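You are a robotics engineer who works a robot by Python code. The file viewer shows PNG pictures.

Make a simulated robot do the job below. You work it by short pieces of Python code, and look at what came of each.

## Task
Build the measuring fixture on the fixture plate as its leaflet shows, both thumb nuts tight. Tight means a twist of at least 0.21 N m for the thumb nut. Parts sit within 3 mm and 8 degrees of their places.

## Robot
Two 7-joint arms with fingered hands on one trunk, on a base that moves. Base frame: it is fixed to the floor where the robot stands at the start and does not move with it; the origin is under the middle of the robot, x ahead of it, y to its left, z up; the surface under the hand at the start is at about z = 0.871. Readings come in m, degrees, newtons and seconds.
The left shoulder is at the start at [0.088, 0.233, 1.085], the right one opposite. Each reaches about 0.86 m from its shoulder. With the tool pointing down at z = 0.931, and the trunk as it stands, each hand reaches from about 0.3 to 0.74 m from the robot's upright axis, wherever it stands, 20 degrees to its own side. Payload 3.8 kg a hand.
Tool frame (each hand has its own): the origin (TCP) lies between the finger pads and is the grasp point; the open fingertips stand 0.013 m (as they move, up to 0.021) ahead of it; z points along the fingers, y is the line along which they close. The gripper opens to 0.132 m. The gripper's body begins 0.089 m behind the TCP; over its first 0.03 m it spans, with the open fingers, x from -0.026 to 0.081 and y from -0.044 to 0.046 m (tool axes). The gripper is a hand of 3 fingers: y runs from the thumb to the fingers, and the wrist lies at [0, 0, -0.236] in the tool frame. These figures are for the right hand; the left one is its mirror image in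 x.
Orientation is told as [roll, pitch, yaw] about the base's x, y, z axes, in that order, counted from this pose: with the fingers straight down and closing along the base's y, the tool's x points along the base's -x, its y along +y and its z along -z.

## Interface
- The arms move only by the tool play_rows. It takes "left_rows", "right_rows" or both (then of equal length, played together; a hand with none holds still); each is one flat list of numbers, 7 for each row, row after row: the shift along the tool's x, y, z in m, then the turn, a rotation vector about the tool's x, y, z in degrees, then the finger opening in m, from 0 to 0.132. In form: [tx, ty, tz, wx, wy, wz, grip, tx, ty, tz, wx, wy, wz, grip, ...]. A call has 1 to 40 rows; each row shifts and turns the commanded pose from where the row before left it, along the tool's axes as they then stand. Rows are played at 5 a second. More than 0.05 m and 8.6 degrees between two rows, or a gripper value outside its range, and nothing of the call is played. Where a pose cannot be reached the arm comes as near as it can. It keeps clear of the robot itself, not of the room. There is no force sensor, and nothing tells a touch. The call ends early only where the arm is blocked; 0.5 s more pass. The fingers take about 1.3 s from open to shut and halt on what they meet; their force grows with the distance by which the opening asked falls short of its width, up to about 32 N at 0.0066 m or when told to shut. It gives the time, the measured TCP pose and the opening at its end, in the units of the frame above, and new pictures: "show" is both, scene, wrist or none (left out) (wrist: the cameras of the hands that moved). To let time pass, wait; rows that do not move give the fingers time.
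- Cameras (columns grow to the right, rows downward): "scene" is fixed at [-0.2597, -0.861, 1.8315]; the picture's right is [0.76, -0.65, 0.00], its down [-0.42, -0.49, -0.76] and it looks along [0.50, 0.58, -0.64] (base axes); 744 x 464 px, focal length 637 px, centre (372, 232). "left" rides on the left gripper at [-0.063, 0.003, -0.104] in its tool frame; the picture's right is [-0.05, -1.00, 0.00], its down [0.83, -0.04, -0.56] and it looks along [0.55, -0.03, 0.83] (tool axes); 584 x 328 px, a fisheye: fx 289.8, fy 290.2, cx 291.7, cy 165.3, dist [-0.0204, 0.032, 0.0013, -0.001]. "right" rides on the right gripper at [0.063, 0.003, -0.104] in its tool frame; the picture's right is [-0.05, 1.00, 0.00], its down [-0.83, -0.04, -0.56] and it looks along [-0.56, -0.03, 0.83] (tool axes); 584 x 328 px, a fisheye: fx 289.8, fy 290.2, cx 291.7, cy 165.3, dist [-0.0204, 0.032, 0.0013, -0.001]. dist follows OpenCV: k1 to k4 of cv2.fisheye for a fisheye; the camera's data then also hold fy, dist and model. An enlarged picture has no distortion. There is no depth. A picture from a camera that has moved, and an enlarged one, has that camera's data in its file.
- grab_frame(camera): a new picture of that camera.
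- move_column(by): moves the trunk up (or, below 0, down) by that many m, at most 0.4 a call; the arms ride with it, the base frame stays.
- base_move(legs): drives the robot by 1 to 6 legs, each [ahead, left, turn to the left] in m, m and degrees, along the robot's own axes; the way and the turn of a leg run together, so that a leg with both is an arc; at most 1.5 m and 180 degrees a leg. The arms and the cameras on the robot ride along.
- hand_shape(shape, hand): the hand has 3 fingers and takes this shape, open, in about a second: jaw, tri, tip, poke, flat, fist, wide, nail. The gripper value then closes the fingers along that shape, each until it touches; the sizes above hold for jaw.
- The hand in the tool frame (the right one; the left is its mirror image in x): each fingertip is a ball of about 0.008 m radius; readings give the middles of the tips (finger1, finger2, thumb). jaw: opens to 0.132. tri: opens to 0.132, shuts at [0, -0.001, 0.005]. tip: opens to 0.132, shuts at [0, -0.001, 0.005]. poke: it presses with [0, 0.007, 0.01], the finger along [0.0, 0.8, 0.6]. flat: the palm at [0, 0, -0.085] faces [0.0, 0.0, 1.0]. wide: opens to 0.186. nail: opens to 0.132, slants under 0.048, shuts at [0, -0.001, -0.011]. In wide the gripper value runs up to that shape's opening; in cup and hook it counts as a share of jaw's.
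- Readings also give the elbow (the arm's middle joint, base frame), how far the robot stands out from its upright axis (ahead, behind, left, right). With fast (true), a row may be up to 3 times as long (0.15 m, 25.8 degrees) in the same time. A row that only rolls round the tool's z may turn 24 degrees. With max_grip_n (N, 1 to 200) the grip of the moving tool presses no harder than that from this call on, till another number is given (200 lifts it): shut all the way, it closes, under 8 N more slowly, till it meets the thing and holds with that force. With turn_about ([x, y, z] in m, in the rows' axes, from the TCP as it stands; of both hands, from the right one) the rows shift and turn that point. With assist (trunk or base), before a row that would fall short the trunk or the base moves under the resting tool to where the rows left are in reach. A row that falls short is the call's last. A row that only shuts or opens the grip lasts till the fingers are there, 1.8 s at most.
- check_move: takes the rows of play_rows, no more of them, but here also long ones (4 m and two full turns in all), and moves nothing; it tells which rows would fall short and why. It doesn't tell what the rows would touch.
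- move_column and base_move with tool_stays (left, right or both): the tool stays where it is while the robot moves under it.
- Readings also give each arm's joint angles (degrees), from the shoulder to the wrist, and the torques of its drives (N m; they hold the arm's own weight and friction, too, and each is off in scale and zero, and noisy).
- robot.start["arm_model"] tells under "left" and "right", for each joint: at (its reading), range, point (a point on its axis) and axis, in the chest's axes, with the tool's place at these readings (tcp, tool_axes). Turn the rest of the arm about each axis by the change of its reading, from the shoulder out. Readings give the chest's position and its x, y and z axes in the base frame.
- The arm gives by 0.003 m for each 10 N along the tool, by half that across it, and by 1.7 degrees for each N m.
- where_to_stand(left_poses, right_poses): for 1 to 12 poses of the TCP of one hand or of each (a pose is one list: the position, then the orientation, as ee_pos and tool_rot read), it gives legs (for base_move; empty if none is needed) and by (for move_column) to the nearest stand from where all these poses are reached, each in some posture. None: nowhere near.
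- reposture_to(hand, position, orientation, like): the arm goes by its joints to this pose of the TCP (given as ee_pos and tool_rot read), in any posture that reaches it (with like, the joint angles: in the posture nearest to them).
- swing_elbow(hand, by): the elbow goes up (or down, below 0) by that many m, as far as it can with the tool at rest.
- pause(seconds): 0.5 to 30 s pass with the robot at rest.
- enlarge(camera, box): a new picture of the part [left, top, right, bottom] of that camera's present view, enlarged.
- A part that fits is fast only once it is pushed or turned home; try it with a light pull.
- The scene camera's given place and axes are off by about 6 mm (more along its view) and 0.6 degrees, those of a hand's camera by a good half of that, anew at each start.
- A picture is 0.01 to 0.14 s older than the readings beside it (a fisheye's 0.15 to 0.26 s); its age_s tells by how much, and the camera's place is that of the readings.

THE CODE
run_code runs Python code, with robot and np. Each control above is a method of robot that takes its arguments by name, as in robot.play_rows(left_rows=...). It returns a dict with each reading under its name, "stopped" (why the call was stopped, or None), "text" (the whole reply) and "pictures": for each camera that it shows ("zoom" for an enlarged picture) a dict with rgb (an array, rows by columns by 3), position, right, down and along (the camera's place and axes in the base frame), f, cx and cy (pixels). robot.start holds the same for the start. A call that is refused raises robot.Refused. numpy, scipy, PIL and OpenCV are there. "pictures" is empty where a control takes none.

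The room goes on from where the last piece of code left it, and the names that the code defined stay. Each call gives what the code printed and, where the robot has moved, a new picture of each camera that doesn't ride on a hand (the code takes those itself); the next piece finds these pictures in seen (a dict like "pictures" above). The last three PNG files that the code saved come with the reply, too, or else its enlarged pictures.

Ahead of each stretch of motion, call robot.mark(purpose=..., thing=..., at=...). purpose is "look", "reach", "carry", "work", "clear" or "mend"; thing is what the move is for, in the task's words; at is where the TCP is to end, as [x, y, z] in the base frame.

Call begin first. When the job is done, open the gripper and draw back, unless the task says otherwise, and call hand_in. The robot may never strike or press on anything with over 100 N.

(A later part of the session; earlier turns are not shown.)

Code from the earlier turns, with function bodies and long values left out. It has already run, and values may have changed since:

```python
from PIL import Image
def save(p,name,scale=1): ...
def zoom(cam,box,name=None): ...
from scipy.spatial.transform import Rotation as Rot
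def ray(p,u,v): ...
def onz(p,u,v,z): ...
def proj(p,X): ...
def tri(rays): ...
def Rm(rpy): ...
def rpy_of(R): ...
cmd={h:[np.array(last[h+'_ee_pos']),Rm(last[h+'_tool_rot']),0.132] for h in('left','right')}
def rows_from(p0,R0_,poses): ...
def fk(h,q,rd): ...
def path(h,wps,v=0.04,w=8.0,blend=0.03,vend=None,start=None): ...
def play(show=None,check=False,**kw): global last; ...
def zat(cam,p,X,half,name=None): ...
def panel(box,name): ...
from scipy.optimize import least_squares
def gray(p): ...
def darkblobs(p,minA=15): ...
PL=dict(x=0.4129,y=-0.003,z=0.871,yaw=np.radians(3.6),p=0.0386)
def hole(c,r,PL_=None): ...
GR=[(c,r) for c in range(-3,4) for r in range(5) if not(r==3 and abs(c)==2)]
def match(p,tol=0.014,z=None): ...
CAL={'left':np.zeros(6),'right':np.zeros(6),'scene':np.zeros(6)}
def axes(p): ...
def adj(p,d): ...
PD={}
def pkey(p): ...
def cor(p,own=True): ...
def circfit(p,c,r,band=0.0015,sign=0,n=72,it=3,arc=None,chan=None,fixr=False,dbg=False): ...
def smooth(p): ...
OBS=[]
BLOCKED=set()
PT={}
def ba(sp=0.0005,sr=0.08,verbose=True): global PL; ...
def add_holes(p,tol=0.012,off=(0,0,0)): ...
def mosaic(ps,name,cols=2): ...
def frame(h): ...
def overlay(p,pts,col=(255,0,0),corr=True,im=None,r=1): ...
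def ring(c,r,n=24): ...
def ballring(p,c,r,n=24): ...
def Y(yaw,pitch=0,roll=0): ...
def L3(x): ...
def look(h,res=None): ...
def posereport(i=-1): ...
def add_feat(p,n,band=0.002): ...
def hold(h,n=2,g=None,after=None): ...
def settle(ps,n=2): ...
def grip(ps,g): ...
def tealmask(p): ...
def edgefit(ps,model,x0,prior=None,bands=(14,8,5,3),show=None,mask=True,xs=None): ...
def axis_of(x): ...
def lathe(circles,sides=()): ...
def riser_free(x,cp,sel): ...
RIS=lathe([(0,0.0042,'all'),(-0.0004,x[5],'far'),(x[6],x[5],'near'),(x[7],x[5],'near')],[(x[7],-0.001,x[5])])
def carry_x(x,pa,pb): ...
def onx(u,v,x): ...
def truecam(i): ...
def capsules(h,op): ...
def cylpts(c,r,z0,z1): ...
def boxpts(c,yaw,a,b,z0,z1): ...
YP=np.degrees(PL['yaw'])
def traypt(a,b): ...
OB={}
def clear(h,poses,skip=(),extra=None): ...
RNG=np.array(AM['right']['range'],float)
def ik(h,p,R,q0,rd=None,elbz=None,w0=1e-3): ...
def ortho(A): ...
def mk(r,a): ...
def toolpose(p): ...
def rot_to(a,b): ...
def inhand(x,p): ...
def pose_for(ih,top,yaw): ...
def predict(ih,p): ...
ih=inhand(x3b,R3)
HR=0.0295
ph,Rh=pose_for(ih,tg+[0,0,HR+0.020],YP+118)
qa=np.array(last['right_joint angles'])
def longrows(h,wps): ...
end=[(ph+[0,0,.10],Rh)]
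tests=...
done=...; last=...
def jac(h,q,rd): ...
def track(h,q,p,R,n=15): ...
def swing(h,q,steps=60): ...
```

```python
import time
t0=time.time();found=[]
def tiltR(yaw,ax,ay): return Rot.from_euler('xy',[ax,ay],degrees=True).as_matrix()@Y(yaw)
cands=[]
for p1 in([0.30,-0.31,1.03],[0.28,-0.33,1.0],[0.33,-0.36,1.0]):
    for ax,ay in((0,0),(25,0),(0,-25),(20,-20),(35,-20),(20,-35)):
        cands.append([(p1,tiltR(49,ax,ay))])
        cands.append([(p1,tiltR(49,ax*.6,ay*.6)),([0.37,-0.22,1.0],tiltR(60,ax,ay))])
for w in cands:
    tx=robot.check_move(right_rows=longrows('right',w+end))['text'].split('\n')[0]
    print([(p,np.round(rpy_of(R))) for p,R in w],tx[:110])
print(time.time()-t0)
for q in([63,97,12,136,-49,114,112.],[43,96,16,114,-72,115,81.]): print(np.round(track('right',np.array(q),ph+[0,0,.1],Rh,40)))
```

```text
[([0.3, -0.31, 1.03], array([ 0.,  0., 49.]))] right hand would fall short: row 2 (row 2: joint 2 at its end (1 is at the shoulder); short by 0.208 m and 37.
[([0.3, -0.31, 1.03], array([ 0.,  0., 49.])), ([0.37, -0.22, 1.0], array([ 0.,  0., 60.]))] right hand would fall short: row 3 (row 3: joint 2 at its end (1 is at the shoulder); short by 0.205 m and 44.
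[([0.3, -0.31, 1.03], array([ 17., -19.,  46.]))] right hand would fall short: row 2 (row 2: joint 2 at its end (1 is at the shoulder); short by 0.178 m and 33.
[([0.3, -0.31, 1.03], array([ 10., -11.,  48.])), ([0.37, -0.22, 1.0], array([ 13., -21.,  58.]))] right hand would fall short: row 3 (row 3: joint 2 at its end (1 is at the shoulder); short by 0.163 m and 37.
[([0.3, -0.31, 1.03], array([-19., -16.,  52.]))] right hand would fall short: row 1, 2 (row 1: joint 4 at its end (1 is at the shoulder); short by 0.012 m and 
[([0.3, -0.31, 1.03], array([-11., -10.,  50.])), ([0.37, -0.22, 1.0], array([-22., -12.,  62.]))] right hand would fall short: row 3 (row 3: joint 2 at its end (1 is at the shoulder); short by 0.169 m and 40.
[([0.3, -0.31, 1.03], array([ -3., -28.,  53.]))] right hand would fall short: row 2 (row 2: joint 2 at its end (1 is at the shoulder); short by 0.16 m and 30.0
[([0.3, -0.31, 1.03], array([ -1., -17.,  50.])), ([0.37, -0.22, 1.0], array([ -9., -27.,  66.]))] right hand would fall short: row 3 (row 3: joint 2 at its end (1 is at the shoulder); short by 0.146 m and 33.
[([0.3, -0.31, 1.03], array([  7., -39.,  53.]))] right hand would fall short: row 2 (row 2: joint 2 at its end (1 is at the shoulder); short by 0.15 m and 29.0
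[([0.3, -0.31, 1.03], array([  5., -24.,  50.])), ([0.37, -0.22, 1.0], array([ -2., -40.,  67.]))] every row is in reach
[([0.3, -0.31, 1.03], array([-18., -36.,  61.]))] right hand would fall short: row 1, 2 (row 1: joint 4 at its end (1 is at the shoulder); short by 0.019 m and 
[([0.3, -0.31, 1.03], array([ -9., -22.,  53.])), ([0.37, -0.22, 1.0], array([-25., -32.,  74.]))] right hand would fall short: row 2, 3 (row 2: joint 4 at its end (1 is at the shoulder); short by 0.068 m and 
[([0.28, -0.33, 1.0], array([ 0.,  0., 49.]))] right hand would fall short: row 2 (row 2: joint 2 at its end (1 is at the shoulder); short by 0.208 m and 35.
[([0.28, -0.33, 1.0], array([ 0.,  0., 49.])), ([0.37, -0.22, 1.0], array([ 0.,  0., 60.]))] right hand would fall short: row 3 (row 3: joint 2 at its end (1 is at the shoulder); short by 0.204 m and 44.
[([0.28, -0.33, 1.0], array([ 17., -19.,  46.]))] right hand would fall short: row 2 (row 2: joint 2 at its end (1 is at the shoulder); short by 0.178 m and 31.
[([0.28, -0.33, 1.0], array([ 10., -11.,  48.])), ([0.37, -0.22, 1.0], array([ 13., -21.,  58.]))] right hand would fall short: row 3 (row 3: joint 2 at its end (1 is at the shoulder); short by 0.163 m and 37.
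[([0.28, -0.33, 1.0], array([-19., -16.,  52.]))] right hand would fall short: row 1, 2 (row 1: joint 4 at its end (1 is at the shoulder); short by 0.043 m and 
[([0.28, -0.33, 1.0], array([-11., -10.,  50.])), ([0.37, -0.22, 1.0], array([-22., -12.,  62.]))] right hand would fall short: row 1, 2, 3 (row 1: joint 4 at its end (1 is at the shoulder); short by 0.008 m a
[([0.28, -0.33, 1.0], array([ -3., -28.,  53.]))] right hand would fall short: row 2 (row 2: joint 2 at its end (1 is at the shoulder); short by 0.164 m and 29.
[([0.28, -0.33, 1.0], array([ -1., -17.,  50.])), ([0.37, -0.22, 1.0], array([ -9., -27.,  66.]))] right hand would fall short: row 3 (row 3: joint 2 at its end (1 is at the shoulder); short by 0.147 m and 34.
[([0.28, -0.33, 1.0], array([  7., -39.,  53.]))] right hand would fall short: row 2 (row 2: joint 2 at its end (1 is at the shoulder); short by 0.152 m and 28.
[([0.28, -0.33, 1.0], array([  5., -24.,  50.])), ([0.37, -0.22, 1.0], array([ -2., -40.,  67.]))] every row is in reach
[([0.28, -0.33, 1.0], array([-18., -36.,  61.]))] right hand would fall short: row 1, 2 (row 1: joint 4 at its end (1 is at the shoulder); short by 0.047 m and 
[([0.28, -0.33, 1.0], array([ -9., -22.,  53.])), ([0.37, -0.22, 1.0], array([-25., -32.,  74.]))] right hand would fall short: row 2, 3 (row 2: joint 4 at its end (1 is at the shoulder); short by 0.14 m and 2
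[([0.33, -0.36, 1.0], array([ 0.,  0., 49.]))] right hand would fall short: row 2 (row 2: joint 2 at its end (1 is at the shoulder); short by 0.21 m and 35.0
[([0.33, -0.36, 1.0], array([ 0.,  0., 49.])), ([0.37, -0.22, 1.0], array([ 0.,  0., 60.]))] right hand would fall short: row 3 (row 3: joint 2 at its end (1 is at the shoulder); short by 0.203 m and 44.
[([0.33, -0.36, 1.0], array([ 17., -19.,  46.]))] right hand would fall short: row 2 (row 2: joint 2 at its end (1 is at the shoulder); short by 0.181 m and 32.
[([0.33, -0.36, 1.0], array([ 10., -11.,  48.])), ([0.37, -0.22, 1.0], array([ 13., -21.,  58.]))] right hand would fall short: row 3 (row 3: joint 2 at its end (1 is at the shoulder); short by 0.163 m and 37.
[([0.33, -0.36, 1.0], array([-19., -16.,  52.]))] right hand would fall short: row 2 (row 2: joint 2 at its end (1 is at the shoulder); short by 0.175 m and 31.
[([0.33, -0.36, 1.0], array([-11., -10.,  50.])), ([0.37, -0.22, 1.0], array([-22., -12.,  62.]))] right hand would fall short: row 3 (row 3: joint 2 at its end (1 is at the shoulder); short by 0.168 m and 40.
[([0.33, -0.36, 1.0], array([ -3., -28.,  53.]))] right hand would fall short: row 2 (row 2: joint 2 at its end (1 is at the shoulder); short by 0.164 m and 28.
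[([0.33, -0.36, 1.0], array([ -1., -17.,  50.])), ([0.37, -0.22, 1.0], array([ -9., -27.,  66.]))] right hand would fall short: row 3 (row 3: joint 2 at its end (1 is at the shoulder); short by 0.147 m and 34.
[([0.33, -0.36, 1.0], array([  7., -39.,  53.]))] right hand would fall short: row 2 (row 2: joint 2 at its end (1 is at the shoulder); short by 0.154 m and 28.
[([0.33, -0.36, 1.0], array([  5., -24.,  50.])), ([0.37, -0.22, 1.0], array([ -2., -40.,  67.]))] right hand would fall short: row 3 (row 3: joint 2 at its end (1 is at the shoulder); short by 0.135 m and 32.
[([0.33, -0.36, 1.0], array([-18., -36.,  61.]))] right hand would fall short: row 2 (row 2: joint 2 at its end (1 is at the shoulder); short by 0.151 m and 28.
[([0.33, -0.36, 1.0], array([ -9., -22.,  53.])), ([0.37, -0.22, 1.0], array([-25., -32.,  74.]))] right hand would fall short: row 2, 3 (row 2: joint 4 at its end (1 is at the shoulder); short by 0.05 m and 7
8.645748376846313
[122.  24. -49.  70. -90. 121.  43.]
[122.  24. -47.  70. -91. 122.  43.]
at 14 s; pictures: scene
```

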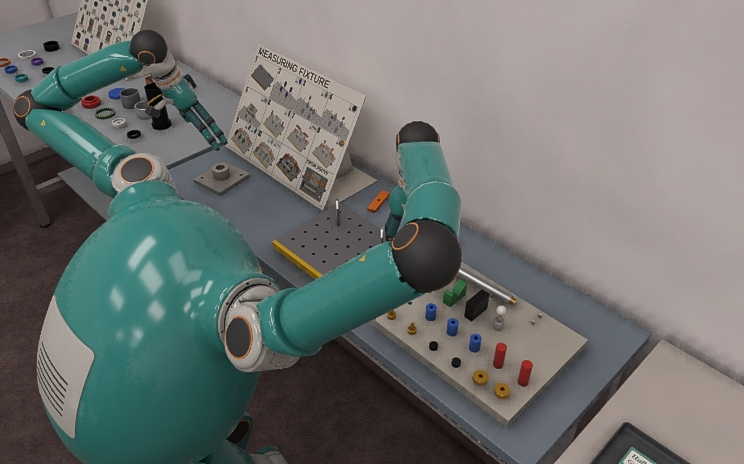

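```python
held=(np.array([ih[0]-ih[1]*s for s in(0.005,0.015,0.025,0.038)]),np.array([.012,.012,.012,.006]))
opts=[]
for w in ([([0.37,-0.23,1.02],tiltR(55,40,-25))],
          [([0.34,-0.27,1.02],tiltR(55,35,-25)),([0.39,-0.17,1.02],tiltR(65,40,-20))],
          [([0.32,-0.29,1.02],tiltR(49,24,-14)),([0.37,-0.21,1.01],tiltR(60,38,-22))],
          [([0.30,-0.31,1.03],tiltR(49,21,-12)),([0.37,-0.22,1.01],tiltR(60,38,-22))],
          [([0.30,-0.31,1.03],tiltR(49,21,-12)),([0.37,-0.22,1.0],tiltR(60,35,-20))]):
    ps=path('right',[(p,R,None) for p,R in w]+[(ph+[-0.01,-0.02,.10],Rh,None),(ph,Rh,None,0.025)]);opts.append(ps)
    print(len(ps),clear('right',ps,extra=held),play(right=ps,check=True).split('\n')[0][:150])
```

```text
21 (23.6, 'stud_l', 20) right hand would fall short: row 13, 14, 15, 16, 17, 18, 19, 20, 21 (row 13: joint 2 at its end (1 is at the shoulder); short by 0.016 m and 4.0 degre
22 (23.6, 'stud_l', 21) every row is in reach
20 (23.6, 'stud_l', 19) right hand would fall short: row 12, 13, 14, 15, 16, 17, 18, 19, 20 (row 12: joint 2 at its end (1 is at the shoulder); short by 0.011 m and 3.0 degre
21 (23.6, 'stud_l', 20) right hand would fall short: row 13, 14, 15, 16, 17, 18, 19, 20, 21 (row 13: joint 2 at its end (1 is at the shoulder); short by 0.015 m and 4.0 degre
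21 (23.6, 'stud_l', 20) right hand would fall short: row 13, 14, 15, 16, 17, 18, 19, 20, 21 (row 13: joint 2 at its end (1 is at the shoulder); short by 0.019 m and 5.0 degre
at 14 s; pictures: scene
```

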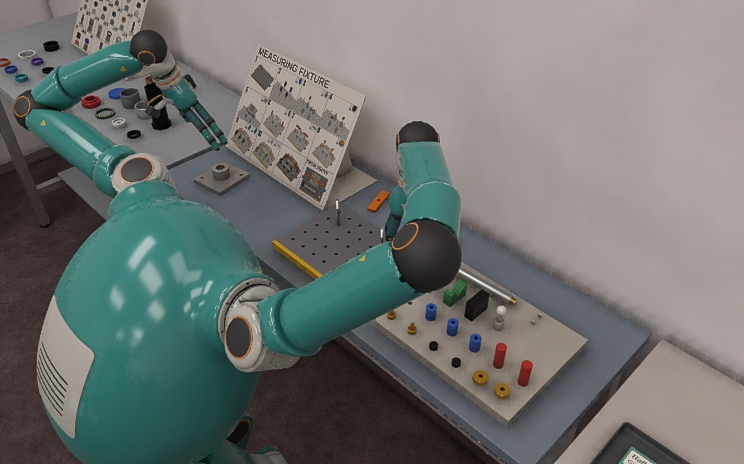

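```python
w=[([0.335,-0.275,1.02],tiltR(55,37,-26)),([0.39,-0.17,1.02],tiltR(65,42,-21))]
ps=path('right',[(p,R,None) for p,R in w]+[(ph+[-0.01,-0.02,.10],Rh,None),(ph,Rh,None,0.025)])
tx=play(right=ps,check=True)
if not tx.startswith('every'): ps=opts[1];print('fallback')
print(len(ps),clear('right',ps,extra=held))
robot.mark(purpose='carry',thing='blue riser 1',at=L3(ph-[0,0,.02]))
res=play(right=settle(ps))
Rp=look('right');posereport();print(last['right_fingertips'],last['right_elbow'],last['chest position']);save(Rp,'a.png',2)
```

```text
23 (23.6, 'stud_l', 22)
right t 19.9 pos [0.4934, 0.0409, 0.9278] err mm [-1.3  0.3 -1.3] rot [4.9, 0.4, 121.5] open 0.0123 q [125.5, 31.4, -76.6, 78.9, -76.2, 96.1, 43.9]
  cmd [  61.     4.1 -104.5] [-0.0533  0.9986  0.001 ] [-0.5535 -0.0304  0.8323]
  rd [  62.2    3.3 -105.8] [-0.0514  0.9987  0.0027] [-0.5554 -0.0308  0.831 ]
  fk [  63.2    2.7 -104.6] [-0.0513  0.9987  0.0019] [-0.5556 -0.0302  0.8309]
[[0.012, 0.0123, 0.0044], [-0.0123, 0.0138, 0.0046], [0.0004, -0.0135, 0.0027]] [0.4062, -0.2261, 1.1486] [0.0402, -0.0003, 1.0745]
at 20 s; pictures: scene, a.png
```

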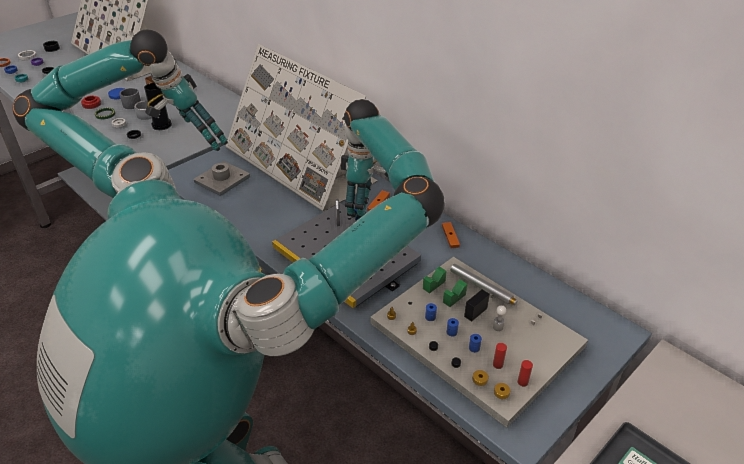

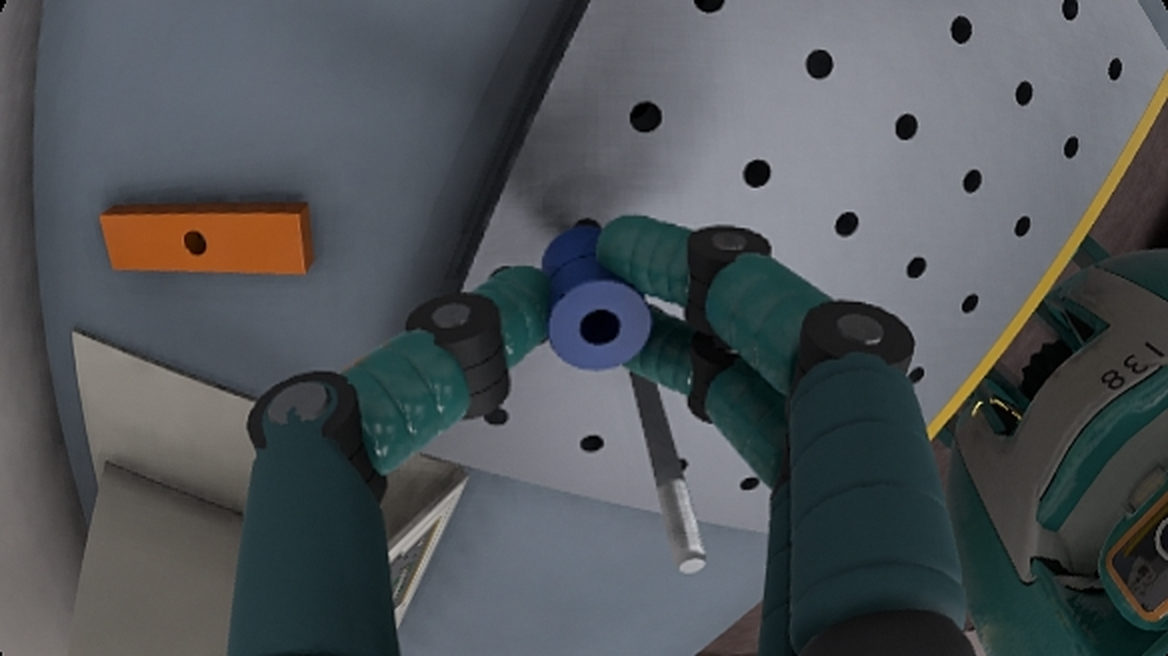

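```python
def grid_zooms(p,half=62,maxn=4):
    """zooms that cover the visible, unblocked grid holes"""
    q=cor(p);B=darkblobs(p,minA=8);H=np.array([hole(*g) for g in GR if g not in BLOCKED]);uv=proj(q,H)
    vis=[u for u in uv if len(B) and np.hypot(*(B[:,:2]-u).T).min()<8]
    vis=np.array(vis);zs=[]
    while len(vis) and len(zs)<maxn:
        cs=np.array([[a,b] for a in np.arange(half,584-half+1,12) for b in np.arange(half,328-half+1,12)],float)
        ins=(np.abs(vis[None]-cs[:,None]).max(2)<half-12);w=1/(60+np.hypot(*(vis-[292,150]).T))
        i=(ins*w).sum(1).argmax()
        if not ins[i].any(): break
        c=cs[i];z=zoom(p['cam'],[c[0]-half,c[1]-half,c[0]+half,c[1]+half]);z['cam']=p['cam'];zs.append(z);vis=vis[~ins[i]]
    return zs
zs=grid_zooms(Rp);print([add_holes(z,tol=0.006) for z in zs])
ba(sp=0.0007,sr=0.08,verbose=2);truecam(-1)
x0=predict(ih,Rp);z=zat('right',Rp,x0[:3]-[0,0,.012],55)
x,inf=edgefit(z,RIS,x0);a=axis_of(x)[:,2];tg=hole(-1,4)
print(x[:3]-x0[:3],'tilt',np.degrees(x[3:]),inf['med'],inf['inl'],'base-hole mm',(x[:3]-a*HR-tg)*1e3,'pegtip',(x[:3]-a*(HR+.01)-tg)*1e3,inhand(x,Rp))
Lp=frame('left');zl=zat('left',Lp,tg+[0,0,.025],24)
zs_=zoom('scene',[330,185,392,235]);zs_['cam']='scene'
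mosaic(inf['ims']+[overlay(zl,np.vstack([ring(tg,.0042,8),[x[:3]-a*(HR+s) for s in(0,.005,.01,.015)]]))],'a.png');save(zs_,'b.png')
```

```text
[(7, 4.21), (0, None), (2, 4.24), (8, 4.2)]
rms 0.31590543388020453 plate [ 0.4196 -0.001   0.8867  3.578  36.0779] sd mm [0.492  0.465  2.3517 0.0755]
left [-2.46 -0.13 -1.09] [0.15 0.08 0.13] sd [0.7 1.6 1.7]
right [-0.34 -2.53 -1.3 ] [-0.11  0.08 -0.06] sd [0.8 1.5 1.8]
scene [ 0.8  -3.33 -1.84] [0.55 0.38 0.13] sd [2.5 2.1 2.8]
left [0.2003 0.3721 1.1476] [ 0.04 -0.09 -0.  ] [ 0.03 -0.06 -0.01]
left [0.5024 0.0069 1.0912] [-0.14  0.08 -0.04] [-0.02  0.06  0.02]
right [ 0.2418 -0.3125  1.2522] [0.07 0.25 0.71] [-0.03 -0.   -0.01]
right [ 0.3634 -0.2591  1.0505] [-0.61 -0.83 -0.01] [-0.   -0.09 -0.05]
right [ 0.3661 -0.2617  1.0461] [ 0.79  0.05 -0.33] [-0.03 -0.01 -0.01]
right [ 0.5304 -0.0085  1.0339] [-0.26  0.43 -0.42] [0.06 0.11 0.06]
  cmd [  63.7    3.7 -104.8] [-0.0514  0.9987 -0.0018] [-0.5544 -0.027   0.8318]
  rd [  64.9    2.9 -106. ] [-0.0495  0.9988 -0.0002] [-0.5563 -0.0274  0.8305]
  fk [  66.     2.2 -104.9] [-0.0494  0.9988 -0.0009] [-0.5565 -0.0269  0.8304]
[ 0.0002  0.0013 -0.003 ] tilt [-1.1334 -2.5364] 0.7 0.66 base-hole mm [ 1.0178  2.4868 16.0133] pegtip [1.4603 2.2891 6.0251] (array([-0.0032,  0.0047, -0.0039]), array([-0.0344,  0.1135, -0.9929]))
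at 20 s; pictures: a.png, b.png
```

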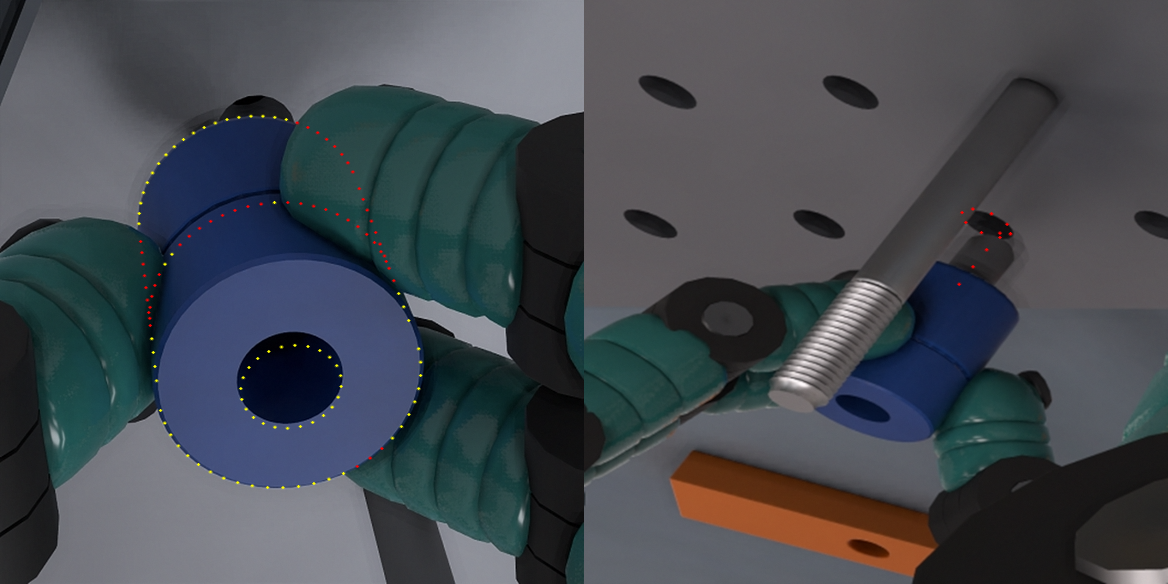

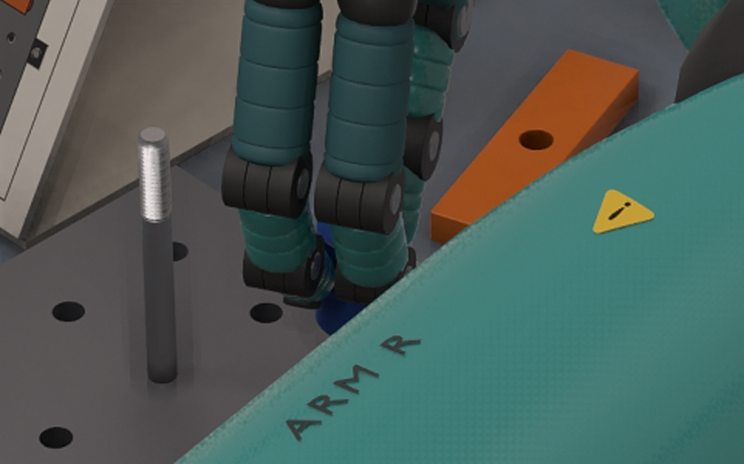

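```python
def multifit(ps,model,x0,n=8,sp=0.001,sa=1.5,prior=None,bands=(18,12,8,5,3),good=0.93,**kw):
    best=None;rg=np.random.default_rng(1)
    for k in range(n):
        x1=np.array(x0,float)
        if k:
            x1[:3]+=rg.normal(0,sp,3);m=min(len(x1),6) if kw.get('rot3') else 5;x1[3:m]+=np.radians(rg.normal(0,sa,m-3))
        x,inf=edgefit(ps,model,x1,prior=prior,bands=bands,**{a:b for a,b in kw.items() if a!='rot3'});sc=inf['inl']*inf['n']-10*inf['med']
        if best is None or sc>best[0]: best=(sc,x,inf)
        if inf['inl']>=good and k>=1 and best[2]['inl']>=good: break
    return best[1],best[2]
x,inf=multifit(z,RIS,x0);a=axis_of(x)[:,2]
print('tilt',np.degrees(x[3:]),inf['med'],inf['inl'],inf['n'],'base-hole mm',(x[:3]-a*HR-tg)*1e3,'pegtip',(x[:3]-a*(HR+.01)-tg)*1e3,inhand(x,Rp))
zl2=zat('left',Lp,hole(-1,2),40);print(add_holes(zl2,tol=0.006),add_holes(zl,tol=0.006))
def localize(p,sp=0.0008,sr=0.08):
    k=pkey(p);os=[o for o in OBS if pkey(o[0])==k]
    if not os: return None
    def f(d):
        r=[]
        for o in os:
            q=adj(adj({a:b for a,b in o[0].items() if a not in('rgb','sm')},CAL[p['cam']]),d);X=PT[o[1]] if isinstance(o[1],str) else hole(*o[1]);e=(proj(q,X)-o[2:4])/o[4];r.append(e/(1+e**2/9)**.25)
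        return np.concatenate(r+[d[:3]/sp,np.degrees(d[3:])/sr])
    s=least_squares(f,np.zeros(6),x_scale=1e-3,method='lm');PD[k]=s.x
    return len(os),round(float(np.sqrt(np.mean(s.fun**2))),2),np.round(s.x[:3]*1e3,1),np.round(np.degrees(s.x[3:]),2)
print(localize(Lp))
big=lambda im,s=2:np.array(Image.fromarray(im).resize((im.shape[1]*s,im.shape[0]*s),Image.LANCZOS))
im=overlay(zl,np.vstack([ring(tg,.0042,8),[x[:3]-a*(HR+s) for s in(0,.005,.01,.015)],ring(x[:3],.0042,8),ring(x[:3]-a*HR,.011,16)]),r=0.8)
mosaic(inf['ims']+[big(im[180:472,230:522])],'a.png')
```

```text
tilt [ 1.5462 -0.3361] 0.31 0.96 75 base-hole mm [ 1.4575  1.8637 18.5915] pegtip [1.5161 2.1336 8.5953] (array([-0.0007,  0.0046, -0.0066]), array([ 0.0256,  0.1053, -0.9941]))
(16, 4.17) (4, 4.21)
(20, 0.23, array([0.3, 0.1, 0. ]), array([ 0.05, -0.06, -0.01]))
at 20 s; pictures: a.png
```

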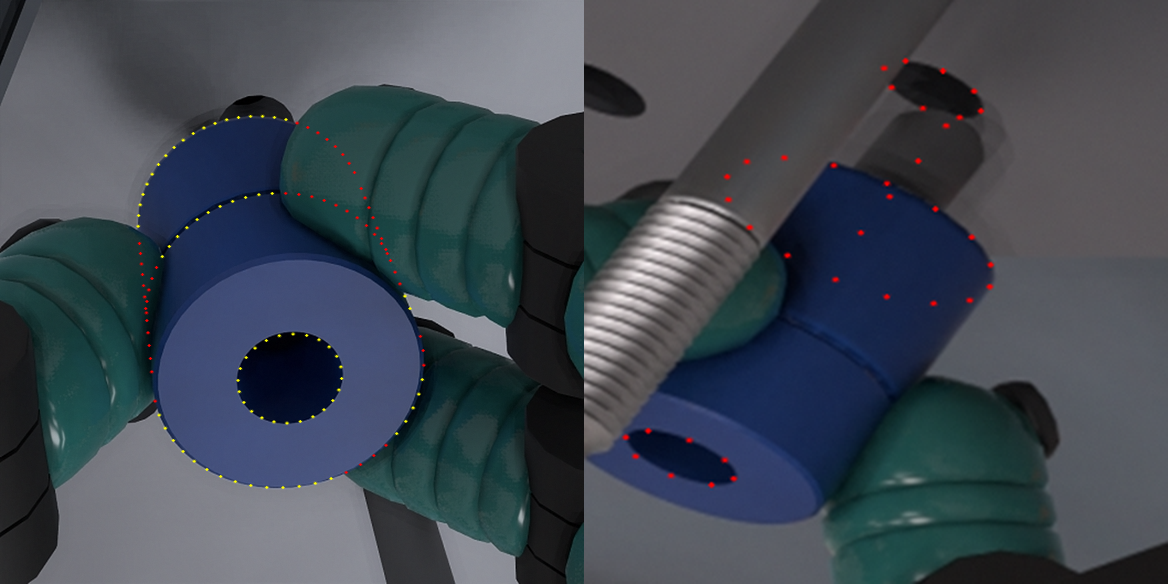

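```python
def servo_pose(h,x,top,p):
    t,R=toolpose(p);D=rot_to(axis_of(x)[:,2],[0,0,1]);t2=np.array(top)+D@(t-x[:3])
    return cmd[h][0]+(t2-t),D@cmd[h][1]
def measure(h,model,ih,tg,H,peg=0.014,half=55,dz=0.012,maxn=3,extra=None,**kw):
    p=look(h);zs=grid_zooms(p,maxn=maxn);n=[add_holes(z,tol=0.005)[0] for z in zs]
    if extra: extra(p)
    lo=localize(p)
    x0=predict(ih,p);z=zat(h,p,x0[:3]-[0,0,dz],half);x,inf=multifit(z,model,x0,**kw);a=axis_of(x)[:,2]
    t,R=toolpose(p)
    print('loc',lo,'| fit',inf['med'],inf['inl'],inf['n'],'tilt',np.round(np.degrees(x[3:5]),2),'\n base-hole mm',np.round((x[:3]-a*H-tg)*1e3,2),'pegtip',np.round((x[:3]-a*(H+peg)-tg)*1e3,2),'tcp-cmd',np.round((t-cmd[h][0])*1e3,2),'ih',np.round(inhand(x,p)[0]*1e3,1),np.round(inhand(x,p)[1],3))
    return p,x,inhand(x,p),inf
pn,Rn=servo_pose('right',x,tg+[0,0,HR+0.0155],Rp);ih=inhand(x,Rp)
play(right=settle(path('right',[(pn,Rn,None,0.003)])))
Rp,x,ih,inf=measure('right',RIS,ih,tg,HR)
mosaic(inf['ims'],'a.png',1)
```

```text
right t 20.7 pos [0.4925, 0.0389, 0.9263] err mm [-0.9 -0.5  0.3] rot [5.8, 1.4, 121.5] open 0.0123 q [125.6, 30.8, -77.2, 78.3, -76.2, 97.0, 43.8]
loc (9, 0.75, array([-0.7,  2. , -1.8]), array([-0.06, -0.03, -0.05])) | fit 0.36 0.99 75 tilt [0.56 0.02] 
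 base-hole mm [ 0.5  -0.78 16.31] pegtip [ 0.5  -0.64  2.31] tcp-cmd [ 0.16  0.5  -0.49] ih [-0.6  4.6 -6.6] [ 0.033  0.108 -0.994]
at 21 s; pictures: scene, a.png
```

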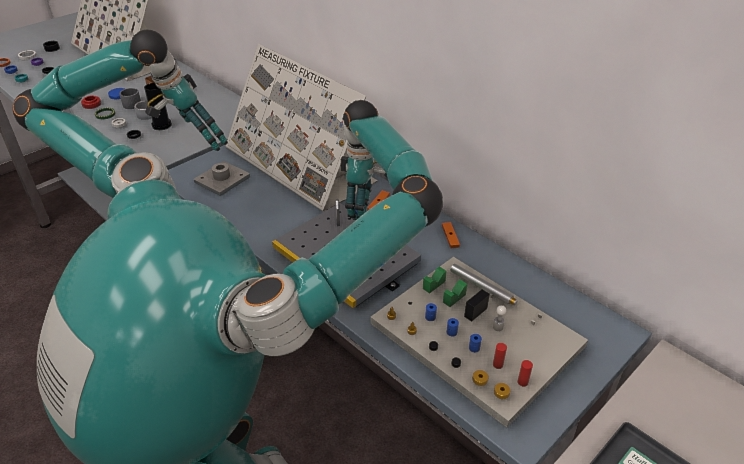

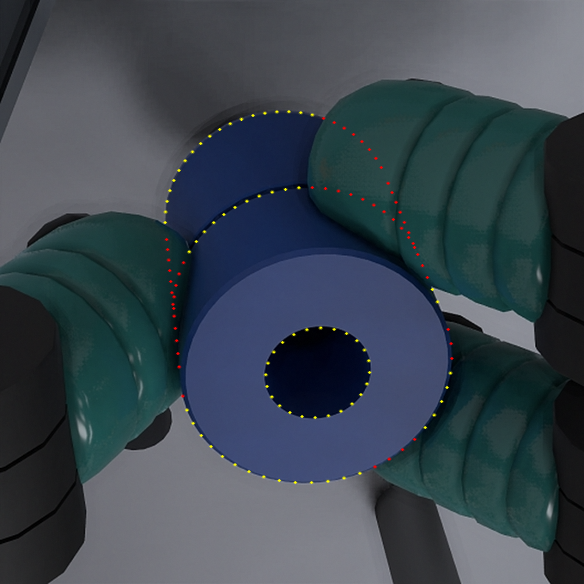

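```python
localize.__defaults__=(0.0013,0.08);ba.__defaults__=(0.0011,0.08,True)
pn,Rn=servo_pose('right',x,tg+[0,0,HR+0.0],Rp)
ps=[(pn+[0,0,0.015],Rn,0.0)]+[(pn+[0,0,s],Rn,0.0) for s in(0.013,0.011,0.008,0.005,0.002,0.0)]
play(right=settle(ps));print(last['right_joint torques'],last['right_fingertips'])
Rp,x,ih,inf=measure('right',RIS,ih,tg,HR)
Lp=frame('left');zl=zat('left',Lp,tg+[0,0,.015],14)
mosaic(inf['ims']+[zl],'a.png',2)
```

```text
right t 22.6 pos [0.4935, 0.0409, 0.9128] err mm [0.6 0.5 3.2] rot [6.2, 2.2, 121.6] open 0.0121 q [124.7, 30.0, -78.1, 78.4, -77.2, 96.3, 44.3]
[16.77, 3.68, 5.9, -0.18, 0.06, 0.15, 0.07] [[0.012, 0.0123, 0.0044], [-0.0123, 0.0138, 0.0046], [0.0004, -0.0135, 0.0027]]
loc (6, 0.21, array([-0.2,  0.4,  0.9]), array([-0.01, -0.  , -0.02])) | fit 0.25 0.86 70 tilt [-0.54 -0.73] 
 base-hole mm [-0.01 -0.4   1.48] pegtip [  0.17  -0.53 -12.52] tcp-cmd [-0.15  0.29  1.09] ih [-0.7  4.6 -6.5] [ 0.022  0.114 -0.993]
at 23 s; pictures: scene, a.png
```

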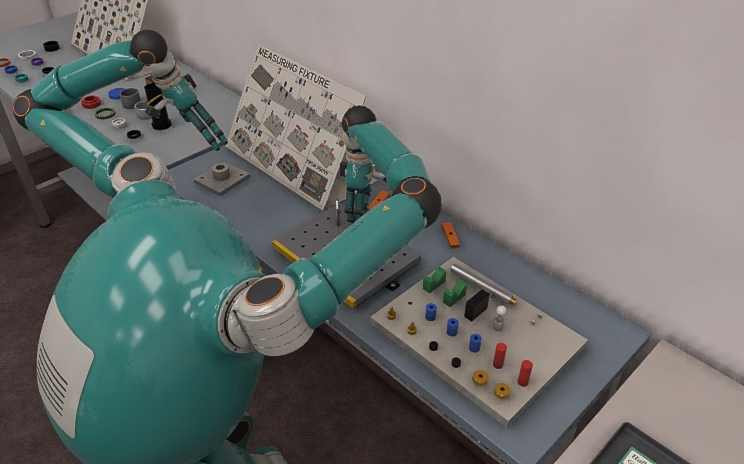

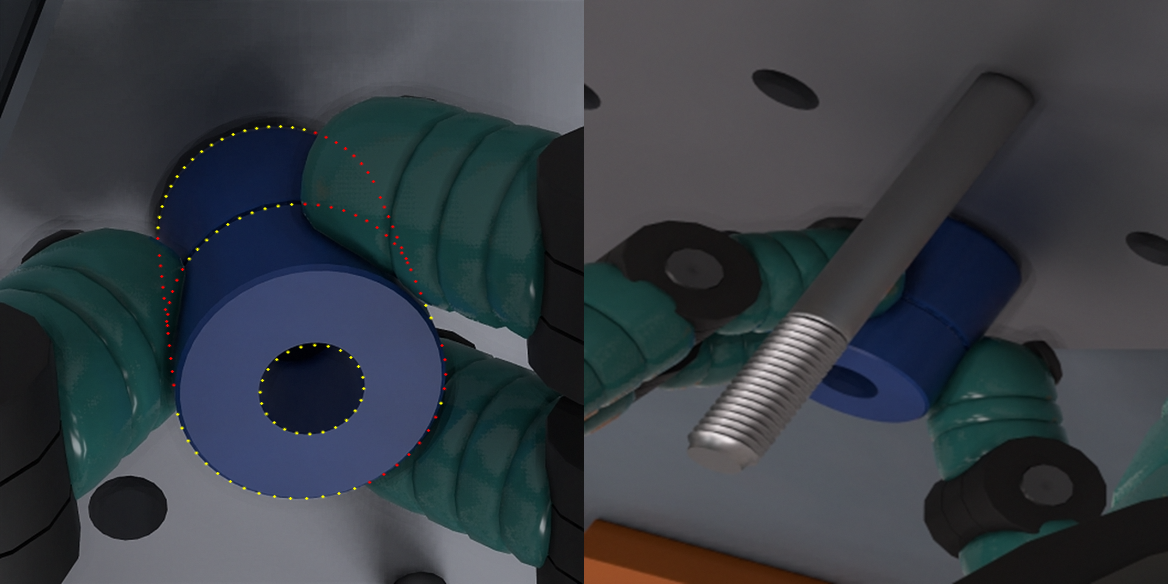

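```python
def force(h,tq0,rd=None):
    rd=rd or last;t,R,pts,J,E=jac(h,np.array(rd[h+'_joint angles']),rd);J=J[:3]*180/np.pi
    d=np.array(rd[h+'_joint torques'])-tq0
    return np.round(np.linalg.lstsq(J.T,d,rcond=None)[0],1)
tq0=np.array(last['right_joint torques']);p_seat=cmd['right'][0].copy()
robot.mark(purpose='work',thing='blue riser 1',at=L3(p_seat-[0,0,.001]))
play(right=settle([(p_seat-[0,0,s],Rn,0.0) for s in(.002,.004,.006)]));print(last['right_joint torques'],'F',force('right',tq0),last['right_fingertips'])
Rp,x,ih,inf=measure('right',RIS,ih,tg,HR)
Lp=frame('left');zl=zat('left',Lp,tg+[0,0,.015],14)
mosaic(inf['ims']+[zl],'a.png',2)
```

```text
right t 23.7 pos [0.4926, 0.0405, 0.9108] err mm [-0.3  0.1  7.2] rot [6.2, 2.2, 121.5] open 0.0124 q [124.5, 29.8, -78.2, 78.1, -77.4, 96.2, 44.1]
[12.65, 1.17, 2.62, -0.39, -0.39, -0.84, 0.03] F [  2.4   3.4 -11.8] [[0.0122, 0.0122, 0.0034], [-0.0123, 0.0138, 0.0046], [0.0004, -0.0135, 0.0027]]
loc (7, 0.28, array([ 0.5,  0.2, -0.6]), array([-0.02, -0.  , -0.07])) | fit 0.29 0.89 70 tilt [-0.62 -0.33] 
 base-hole mm [ 0.01 -0.37  0.84] pegtip [  0.1   -0.52 -13.16] tcp-cmd [0.01 0.49 5.6 ] ih [-0.5  4.7 -7.4] [ 0.024  0.106 -0.994]
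at 24 s; pictures: scene, a.png
```

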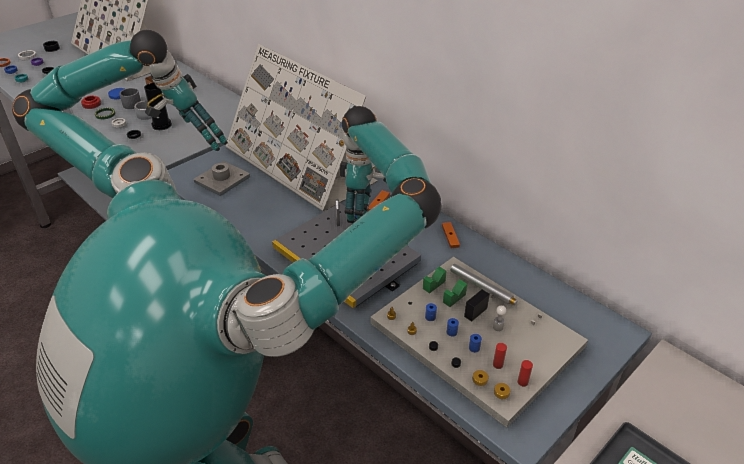

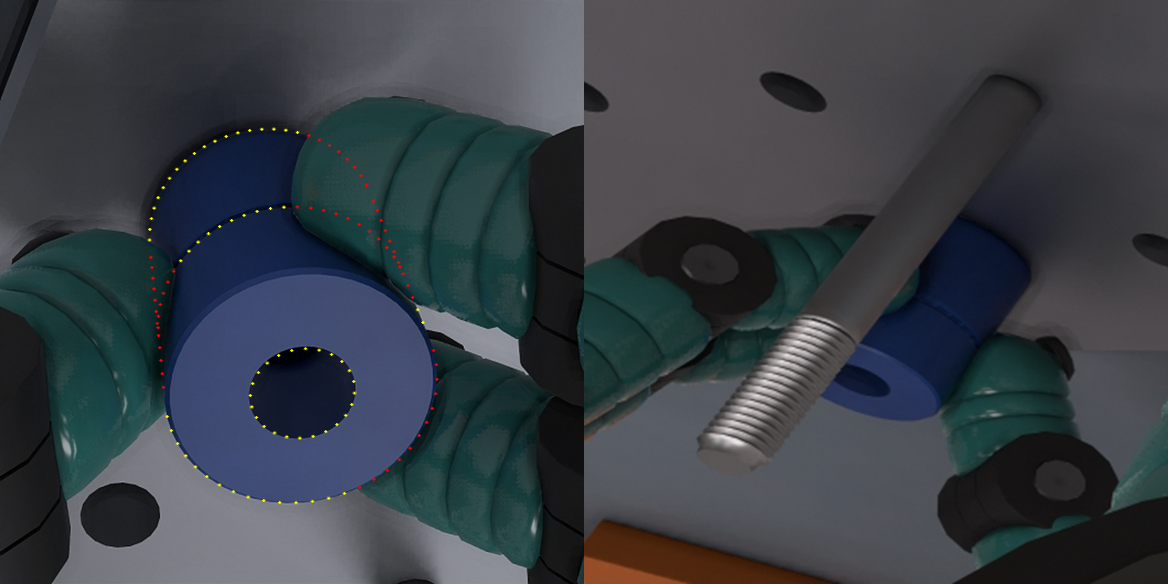

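```python
play(right=settle([(p_seat+[0,0,s],Rn,0.0) for s in(-.002,.001,.0028)]));print(last['right_joint torques'],'F',force('right',tq0),last['right_fingertips'])
Rp,x,ih,inf=measure('right',RIS,ih,tg,HR)
Lp=frame('left');zl=zat('left',Lp,tg+[0,0,.015],14)
mosaic(inf['ims']+[zl],'a.png',2)
```

```text
right t 24.8 pos [0.4933, 0.0413, 0.9121] err mm [ 0.4  0.9 -0.3] rot [6.2, 2.2, 121.5] open 0.0123 q [124.8, 29.8, -78.1, 77.9, -77.2, 96.4, 44.0]
[17.99, 4.05, 6.31, -0.25, -0.11, -0.25, 0.09] F [1.  0.7 1.9] [[0.012, 0.0118, 0.0052], [-0.0123, 0.0138, 0.0046], [0.0004, -0.0135, 0.0027]]
loc (9, 0.28, array([-0.1,  0.8, -0.2]), array([ 0.  , -0.02,  0.08])) | fit 0.23 0.86 69 tilt [-1.4  -0.01] 
 base-hole mm [0.64 0.04 2.03] pegtip [  0.64  -0.3  -11.96] tcp-cmd [ 0.64  1.07 -1.1 ] ih [-0.7  4.4 -6.5] [ 0.016  0.097 -0.995]
at 25 s; pictures: scene, a.png
```

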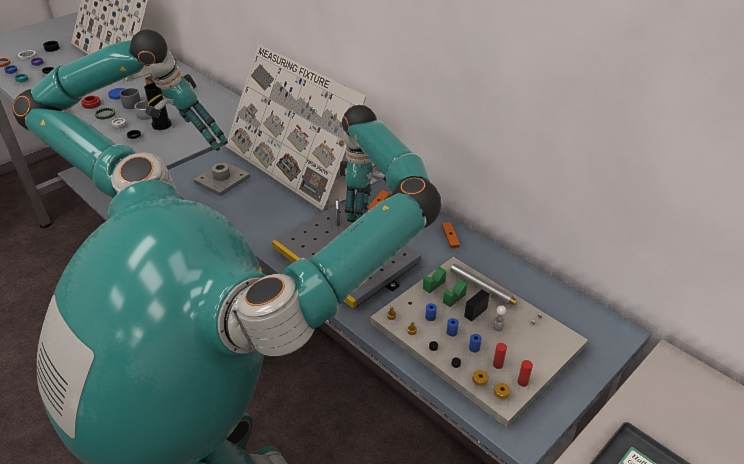

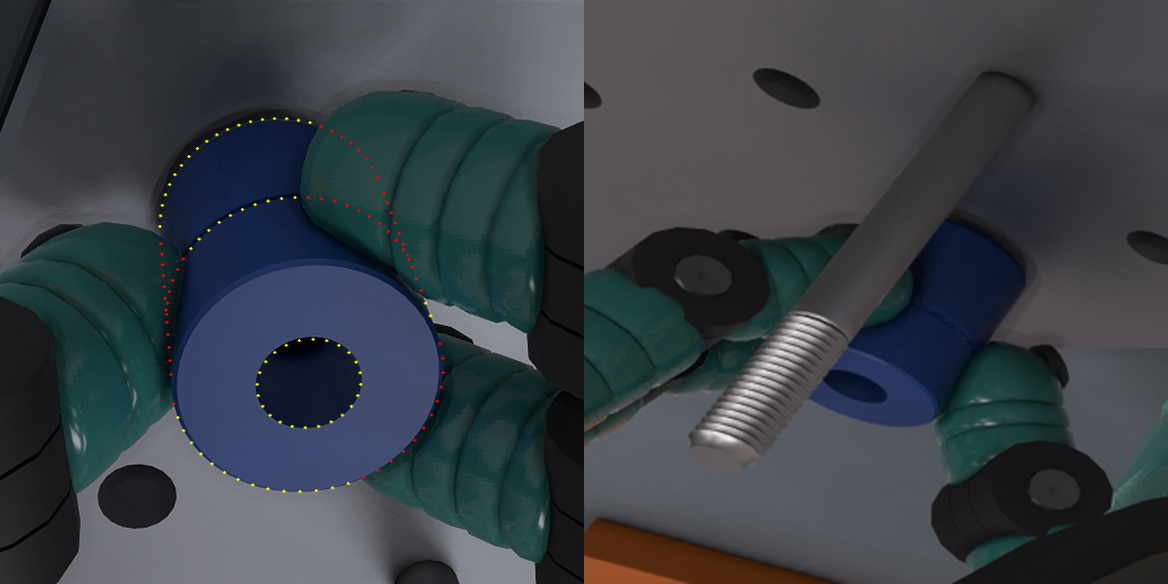

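```python
p_seat=p_seat+[-0.0002,-0.0002,0]
play(right=settle([(p_seat-[0,0,s],Rn,0.0) for s in(.001,.005,.008,.011)]),max_grip_n=32);print(last['right_joint torques'],'F',force('right',tq0),last['right_fingertips'])
Rp,x,ih,inf=measure('right',RIS,ih,tg,HR)
Lp=frame('left');zl=zat('left',Lp,tg+[0,0,.015],14);zl2=zat('left',Lp,hole(-1,2),40);add_holes(zl2,tol=0.005);print(localize(Lp))
xl,il=edgefit(zl,lathe([(0,0.0042,'all'),(-0.0288,0.011,'near'),(-0.01168,0.011,'near')]),x,prior=lambda y:np.array([(y[0]-tg[0])/2e-4,(y[1]-tg[1])/2e-4,y[3]/.005,y[4]/.005]),bands=(8,5,3));print((xl[:3]-tg)*1e3,il['med'],il['inl'])
mosaic(inf['ims']+[overlay(zl,ring(tg,0.011,36))],'a.png',2)
```

```text
right t 26.1 pos [0.4922, 0.0412, 0.9103] err mm [-0.5  1.  11.7] rot [5.8, 2.2, 121.5] open 0.0134 q [124.4, 29.8, -78.1, 78.1, -77.6, 96.0, 44.1]
[9.0, -0.31, 0.56, 0.73, -0.07, -0.75, -0.04] F [ -0.    2.7 -19.2] [[0.0118, 0.0124, 0.0042], [-0.0119, 0.014, 0.0046], [0.0004, -0.0135, 0.0027]]
loc (7, 0.31, array([ 0.3, -0. , -0.8]), array([-0.02, -0.06, -0.05])) | fit 0.28 0.87 69 tilt [-0.52 -0.46] 
 base-hole mm [0.64 0.   0.82] pegtip [  0.75  -0.12 -13.18] tcp-cmd [ 0.61  0.93 10.09] ih [-0.5  4.6 -7.9] [ 0.025  0.106 -0.994]
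(16, 0.21, array([-0.1, -0.8, -1. ]), array([ 0.02, -0.01,  0.03]))
[ 0.329   0.4194 30.0415] 0.69 0.8
at 26 s; pictures: scene, a.png
```

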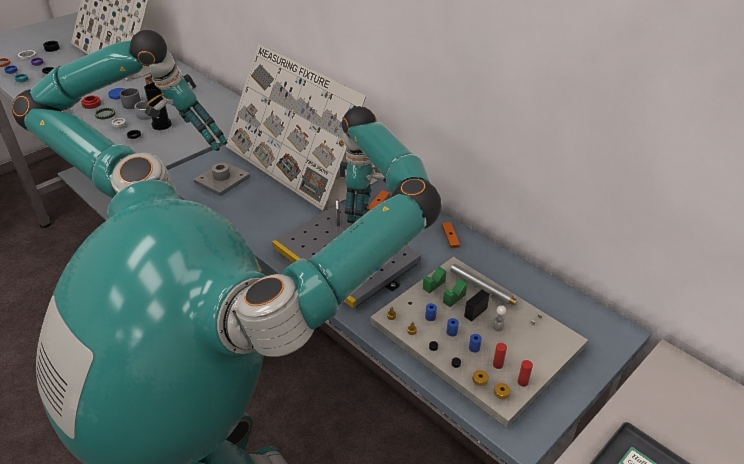

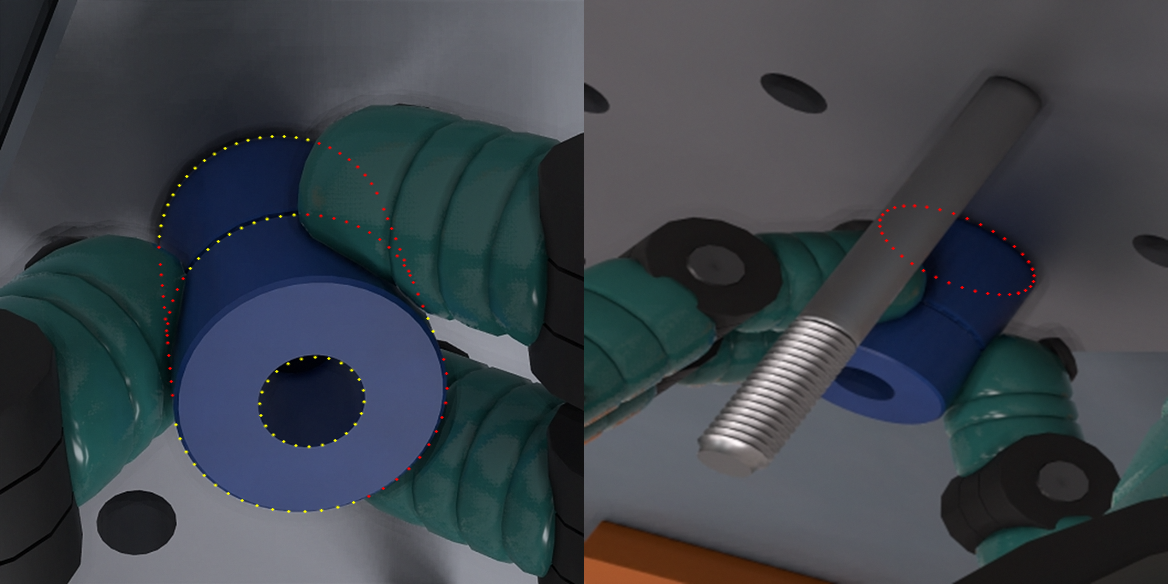

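```python
HR=0.030
play(right=settle([(p_seat+[0,0,s],Rn,0.0) for s in(-.005,-.001,.0015,.003)]));print(last['right_joint torques'],'F',force('right',tq0),last['right_fingertips'])
Rp,x,ih,inf=measure('right',RIS,ih,tg,HR)
Lp=frame('left');zl=zat('left',Lp,tg+[0,0,.015],14);zl2=zat('left',Lp,hole(-1,2),40);add_holes(zl2,tol=0.005);print(localize(Lp))
mosaic(inf['ims']+[overlay(zl,ring(tg,0.011,36))],'a.png',2)
```

```text
right t 27.4 pos [0.4934, 0.0405, 0.9152] err mm [0.7 0.3 2.6] rot [6.2, 2.2, 121.5] open 0.0129 q [124.8, 30.1, -77.9, 78.2, -77.2, 96.5, 44.0]
[17.04, 4.53, 5.54, -0.37, -0.3, 0.28, 0.08] F [ 1.  -1.3  0.5] [[0.0118, 0.0124, 0.0042], [-0.0126, 0.0138, 0.0052], [0.0001, -0.0122, 0.0025]]
loc (7, 0.53, array([-0.3,  2.2,  0.8]), array([-0.04, -0.05, -0.08])) | fit 0.29 0.86 74 tilt [ 0.08 -0.95] 
 base-hole mm [ 0.58 -0.7   3.27] pegtip [  0.81  -0.68 -10.73] tcp-cmd [1.04 0.22 0.25] ih [-0.7  5.3 -6.6] [ 0.027  0.123 -0.992]
(15, 0.25, array([ 1.4,  0. , -0.2]), array([0.01, 0.05, 0.  ]))
at 27 s; pictures: scene, a.png
```

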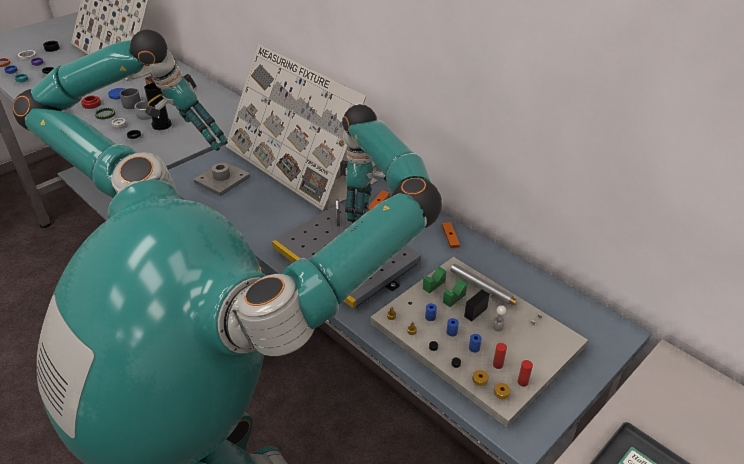

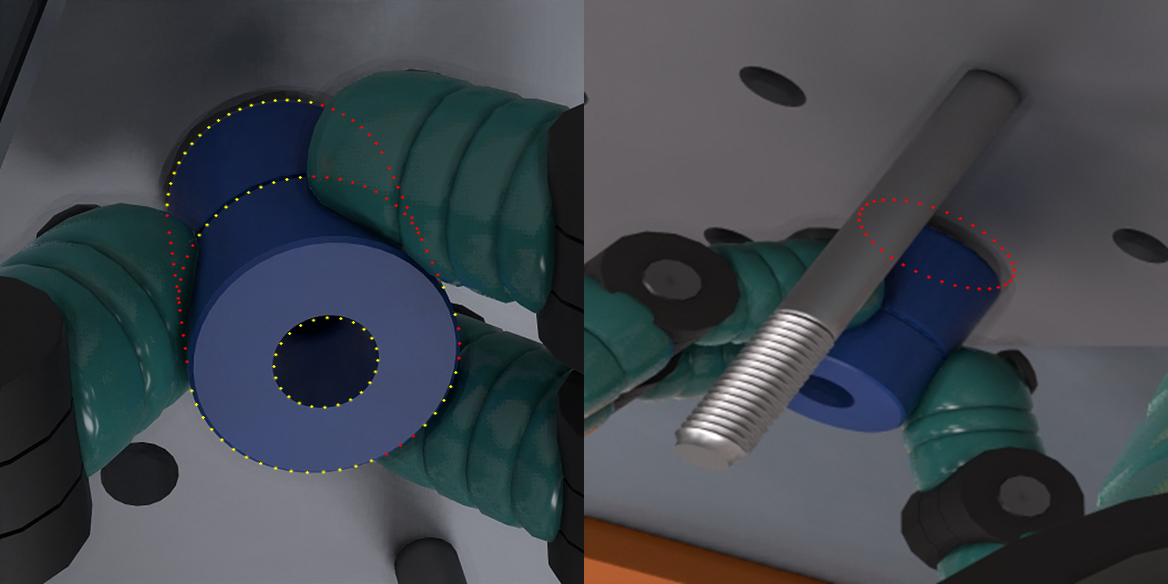

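```python
robot.mark(purpose='work',thing='blue riser 1',at=L3(p_seat))
play(right=[(p_seat+[-0.0003,0,s],Rn,0.0) for s in(0.0,-.0025)]+[(p_seat+[-0.0003,0,-.0015],Rn,0.0)],max_grip_n=12)
robot.mark(purpose='clear',thing='blue riser 1',at=L3(p_seat+[0,0,.06]))
ps=[(p_seat+[-0.0003,0,-.0005],Rn,0.04)]
play(right=ps+path('right',[(p_seat+[0,0,.04],None,0.042,0.02)],start=ps[0]))
OB['riser1']=cylpts(tg,0.011,PL['z'],PL['z']+.03);BLOCKED.add((-1,4))
def gpose(c,z,yaw,off=(-0.0007,0.003)):
    R=Y(yaw);return np.array([c[0],c[1],z])-R@np.array([off[0],off[1],0]),R
g,Rg=gpose(PT['riser2'],0.9035,YP+45)
ps=path('right',[([0.485,0.02,1.0],None,None),([0.43,-0.16,1.01],Y(75),None),(g+[0,0,.05],Rg,0.042),(g,Rg,0.042,0.02)])
print(len(ps),clear('right',ps,skip=('riser2',)),play(right=ps,check=True))
Rp=look('right');[add_holes(z,tol=.005) for z in grid_zooms(Rp,maxn=2)];print(localize(Rp))
z=zat('right',Rp,tg+[0,0,.02],45);x,inf=multifit(z,RIS,list(tg+[0,0,.03])+[0,0],sp=0.0005,sa=0.5);print((x[:3]-tg)*1e3,np.degrees(x[3:]),inf['inl']);mosaic(inf['ims'],'a.png',1)
```

```text
right t 28.5 pos [0.4931, 0.0389, 0.9118] err mm [ 0.7 -1.3  3.7] rot [6.1, 2.1, 121.6] open 0.0128 q [124.5, 30.0, -78.0, 78.4, -77.4, 96.3, 44.2]
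right t 30.0 pos [0.4911, 0.0403, 0.9513] err mm [-1.6  0.1  1.7] rot [6.2, 2.2, 121.5] open 0.0421 q [127.8, 30.3, -76.1, 76.6, -74.9, 99.8, 43.7]
14 (10.4, 'stop', 13) every row is in reach
right fingertips at the last pose, as now bent (base frame): [[0.384, -0.266, 0.9], [0.399, -0.247, 0.9], [0.435, -0.295, 0.901]]
(10, 0.38, array([-0.3, -0.5,  0.3]), array([ 0.02, -0.11, -0.05]))
[-0.3888  0.2379 30.1402] [-0.4032 -0.3636] 0.91
at 30 s; pictures: scene, a.png
```

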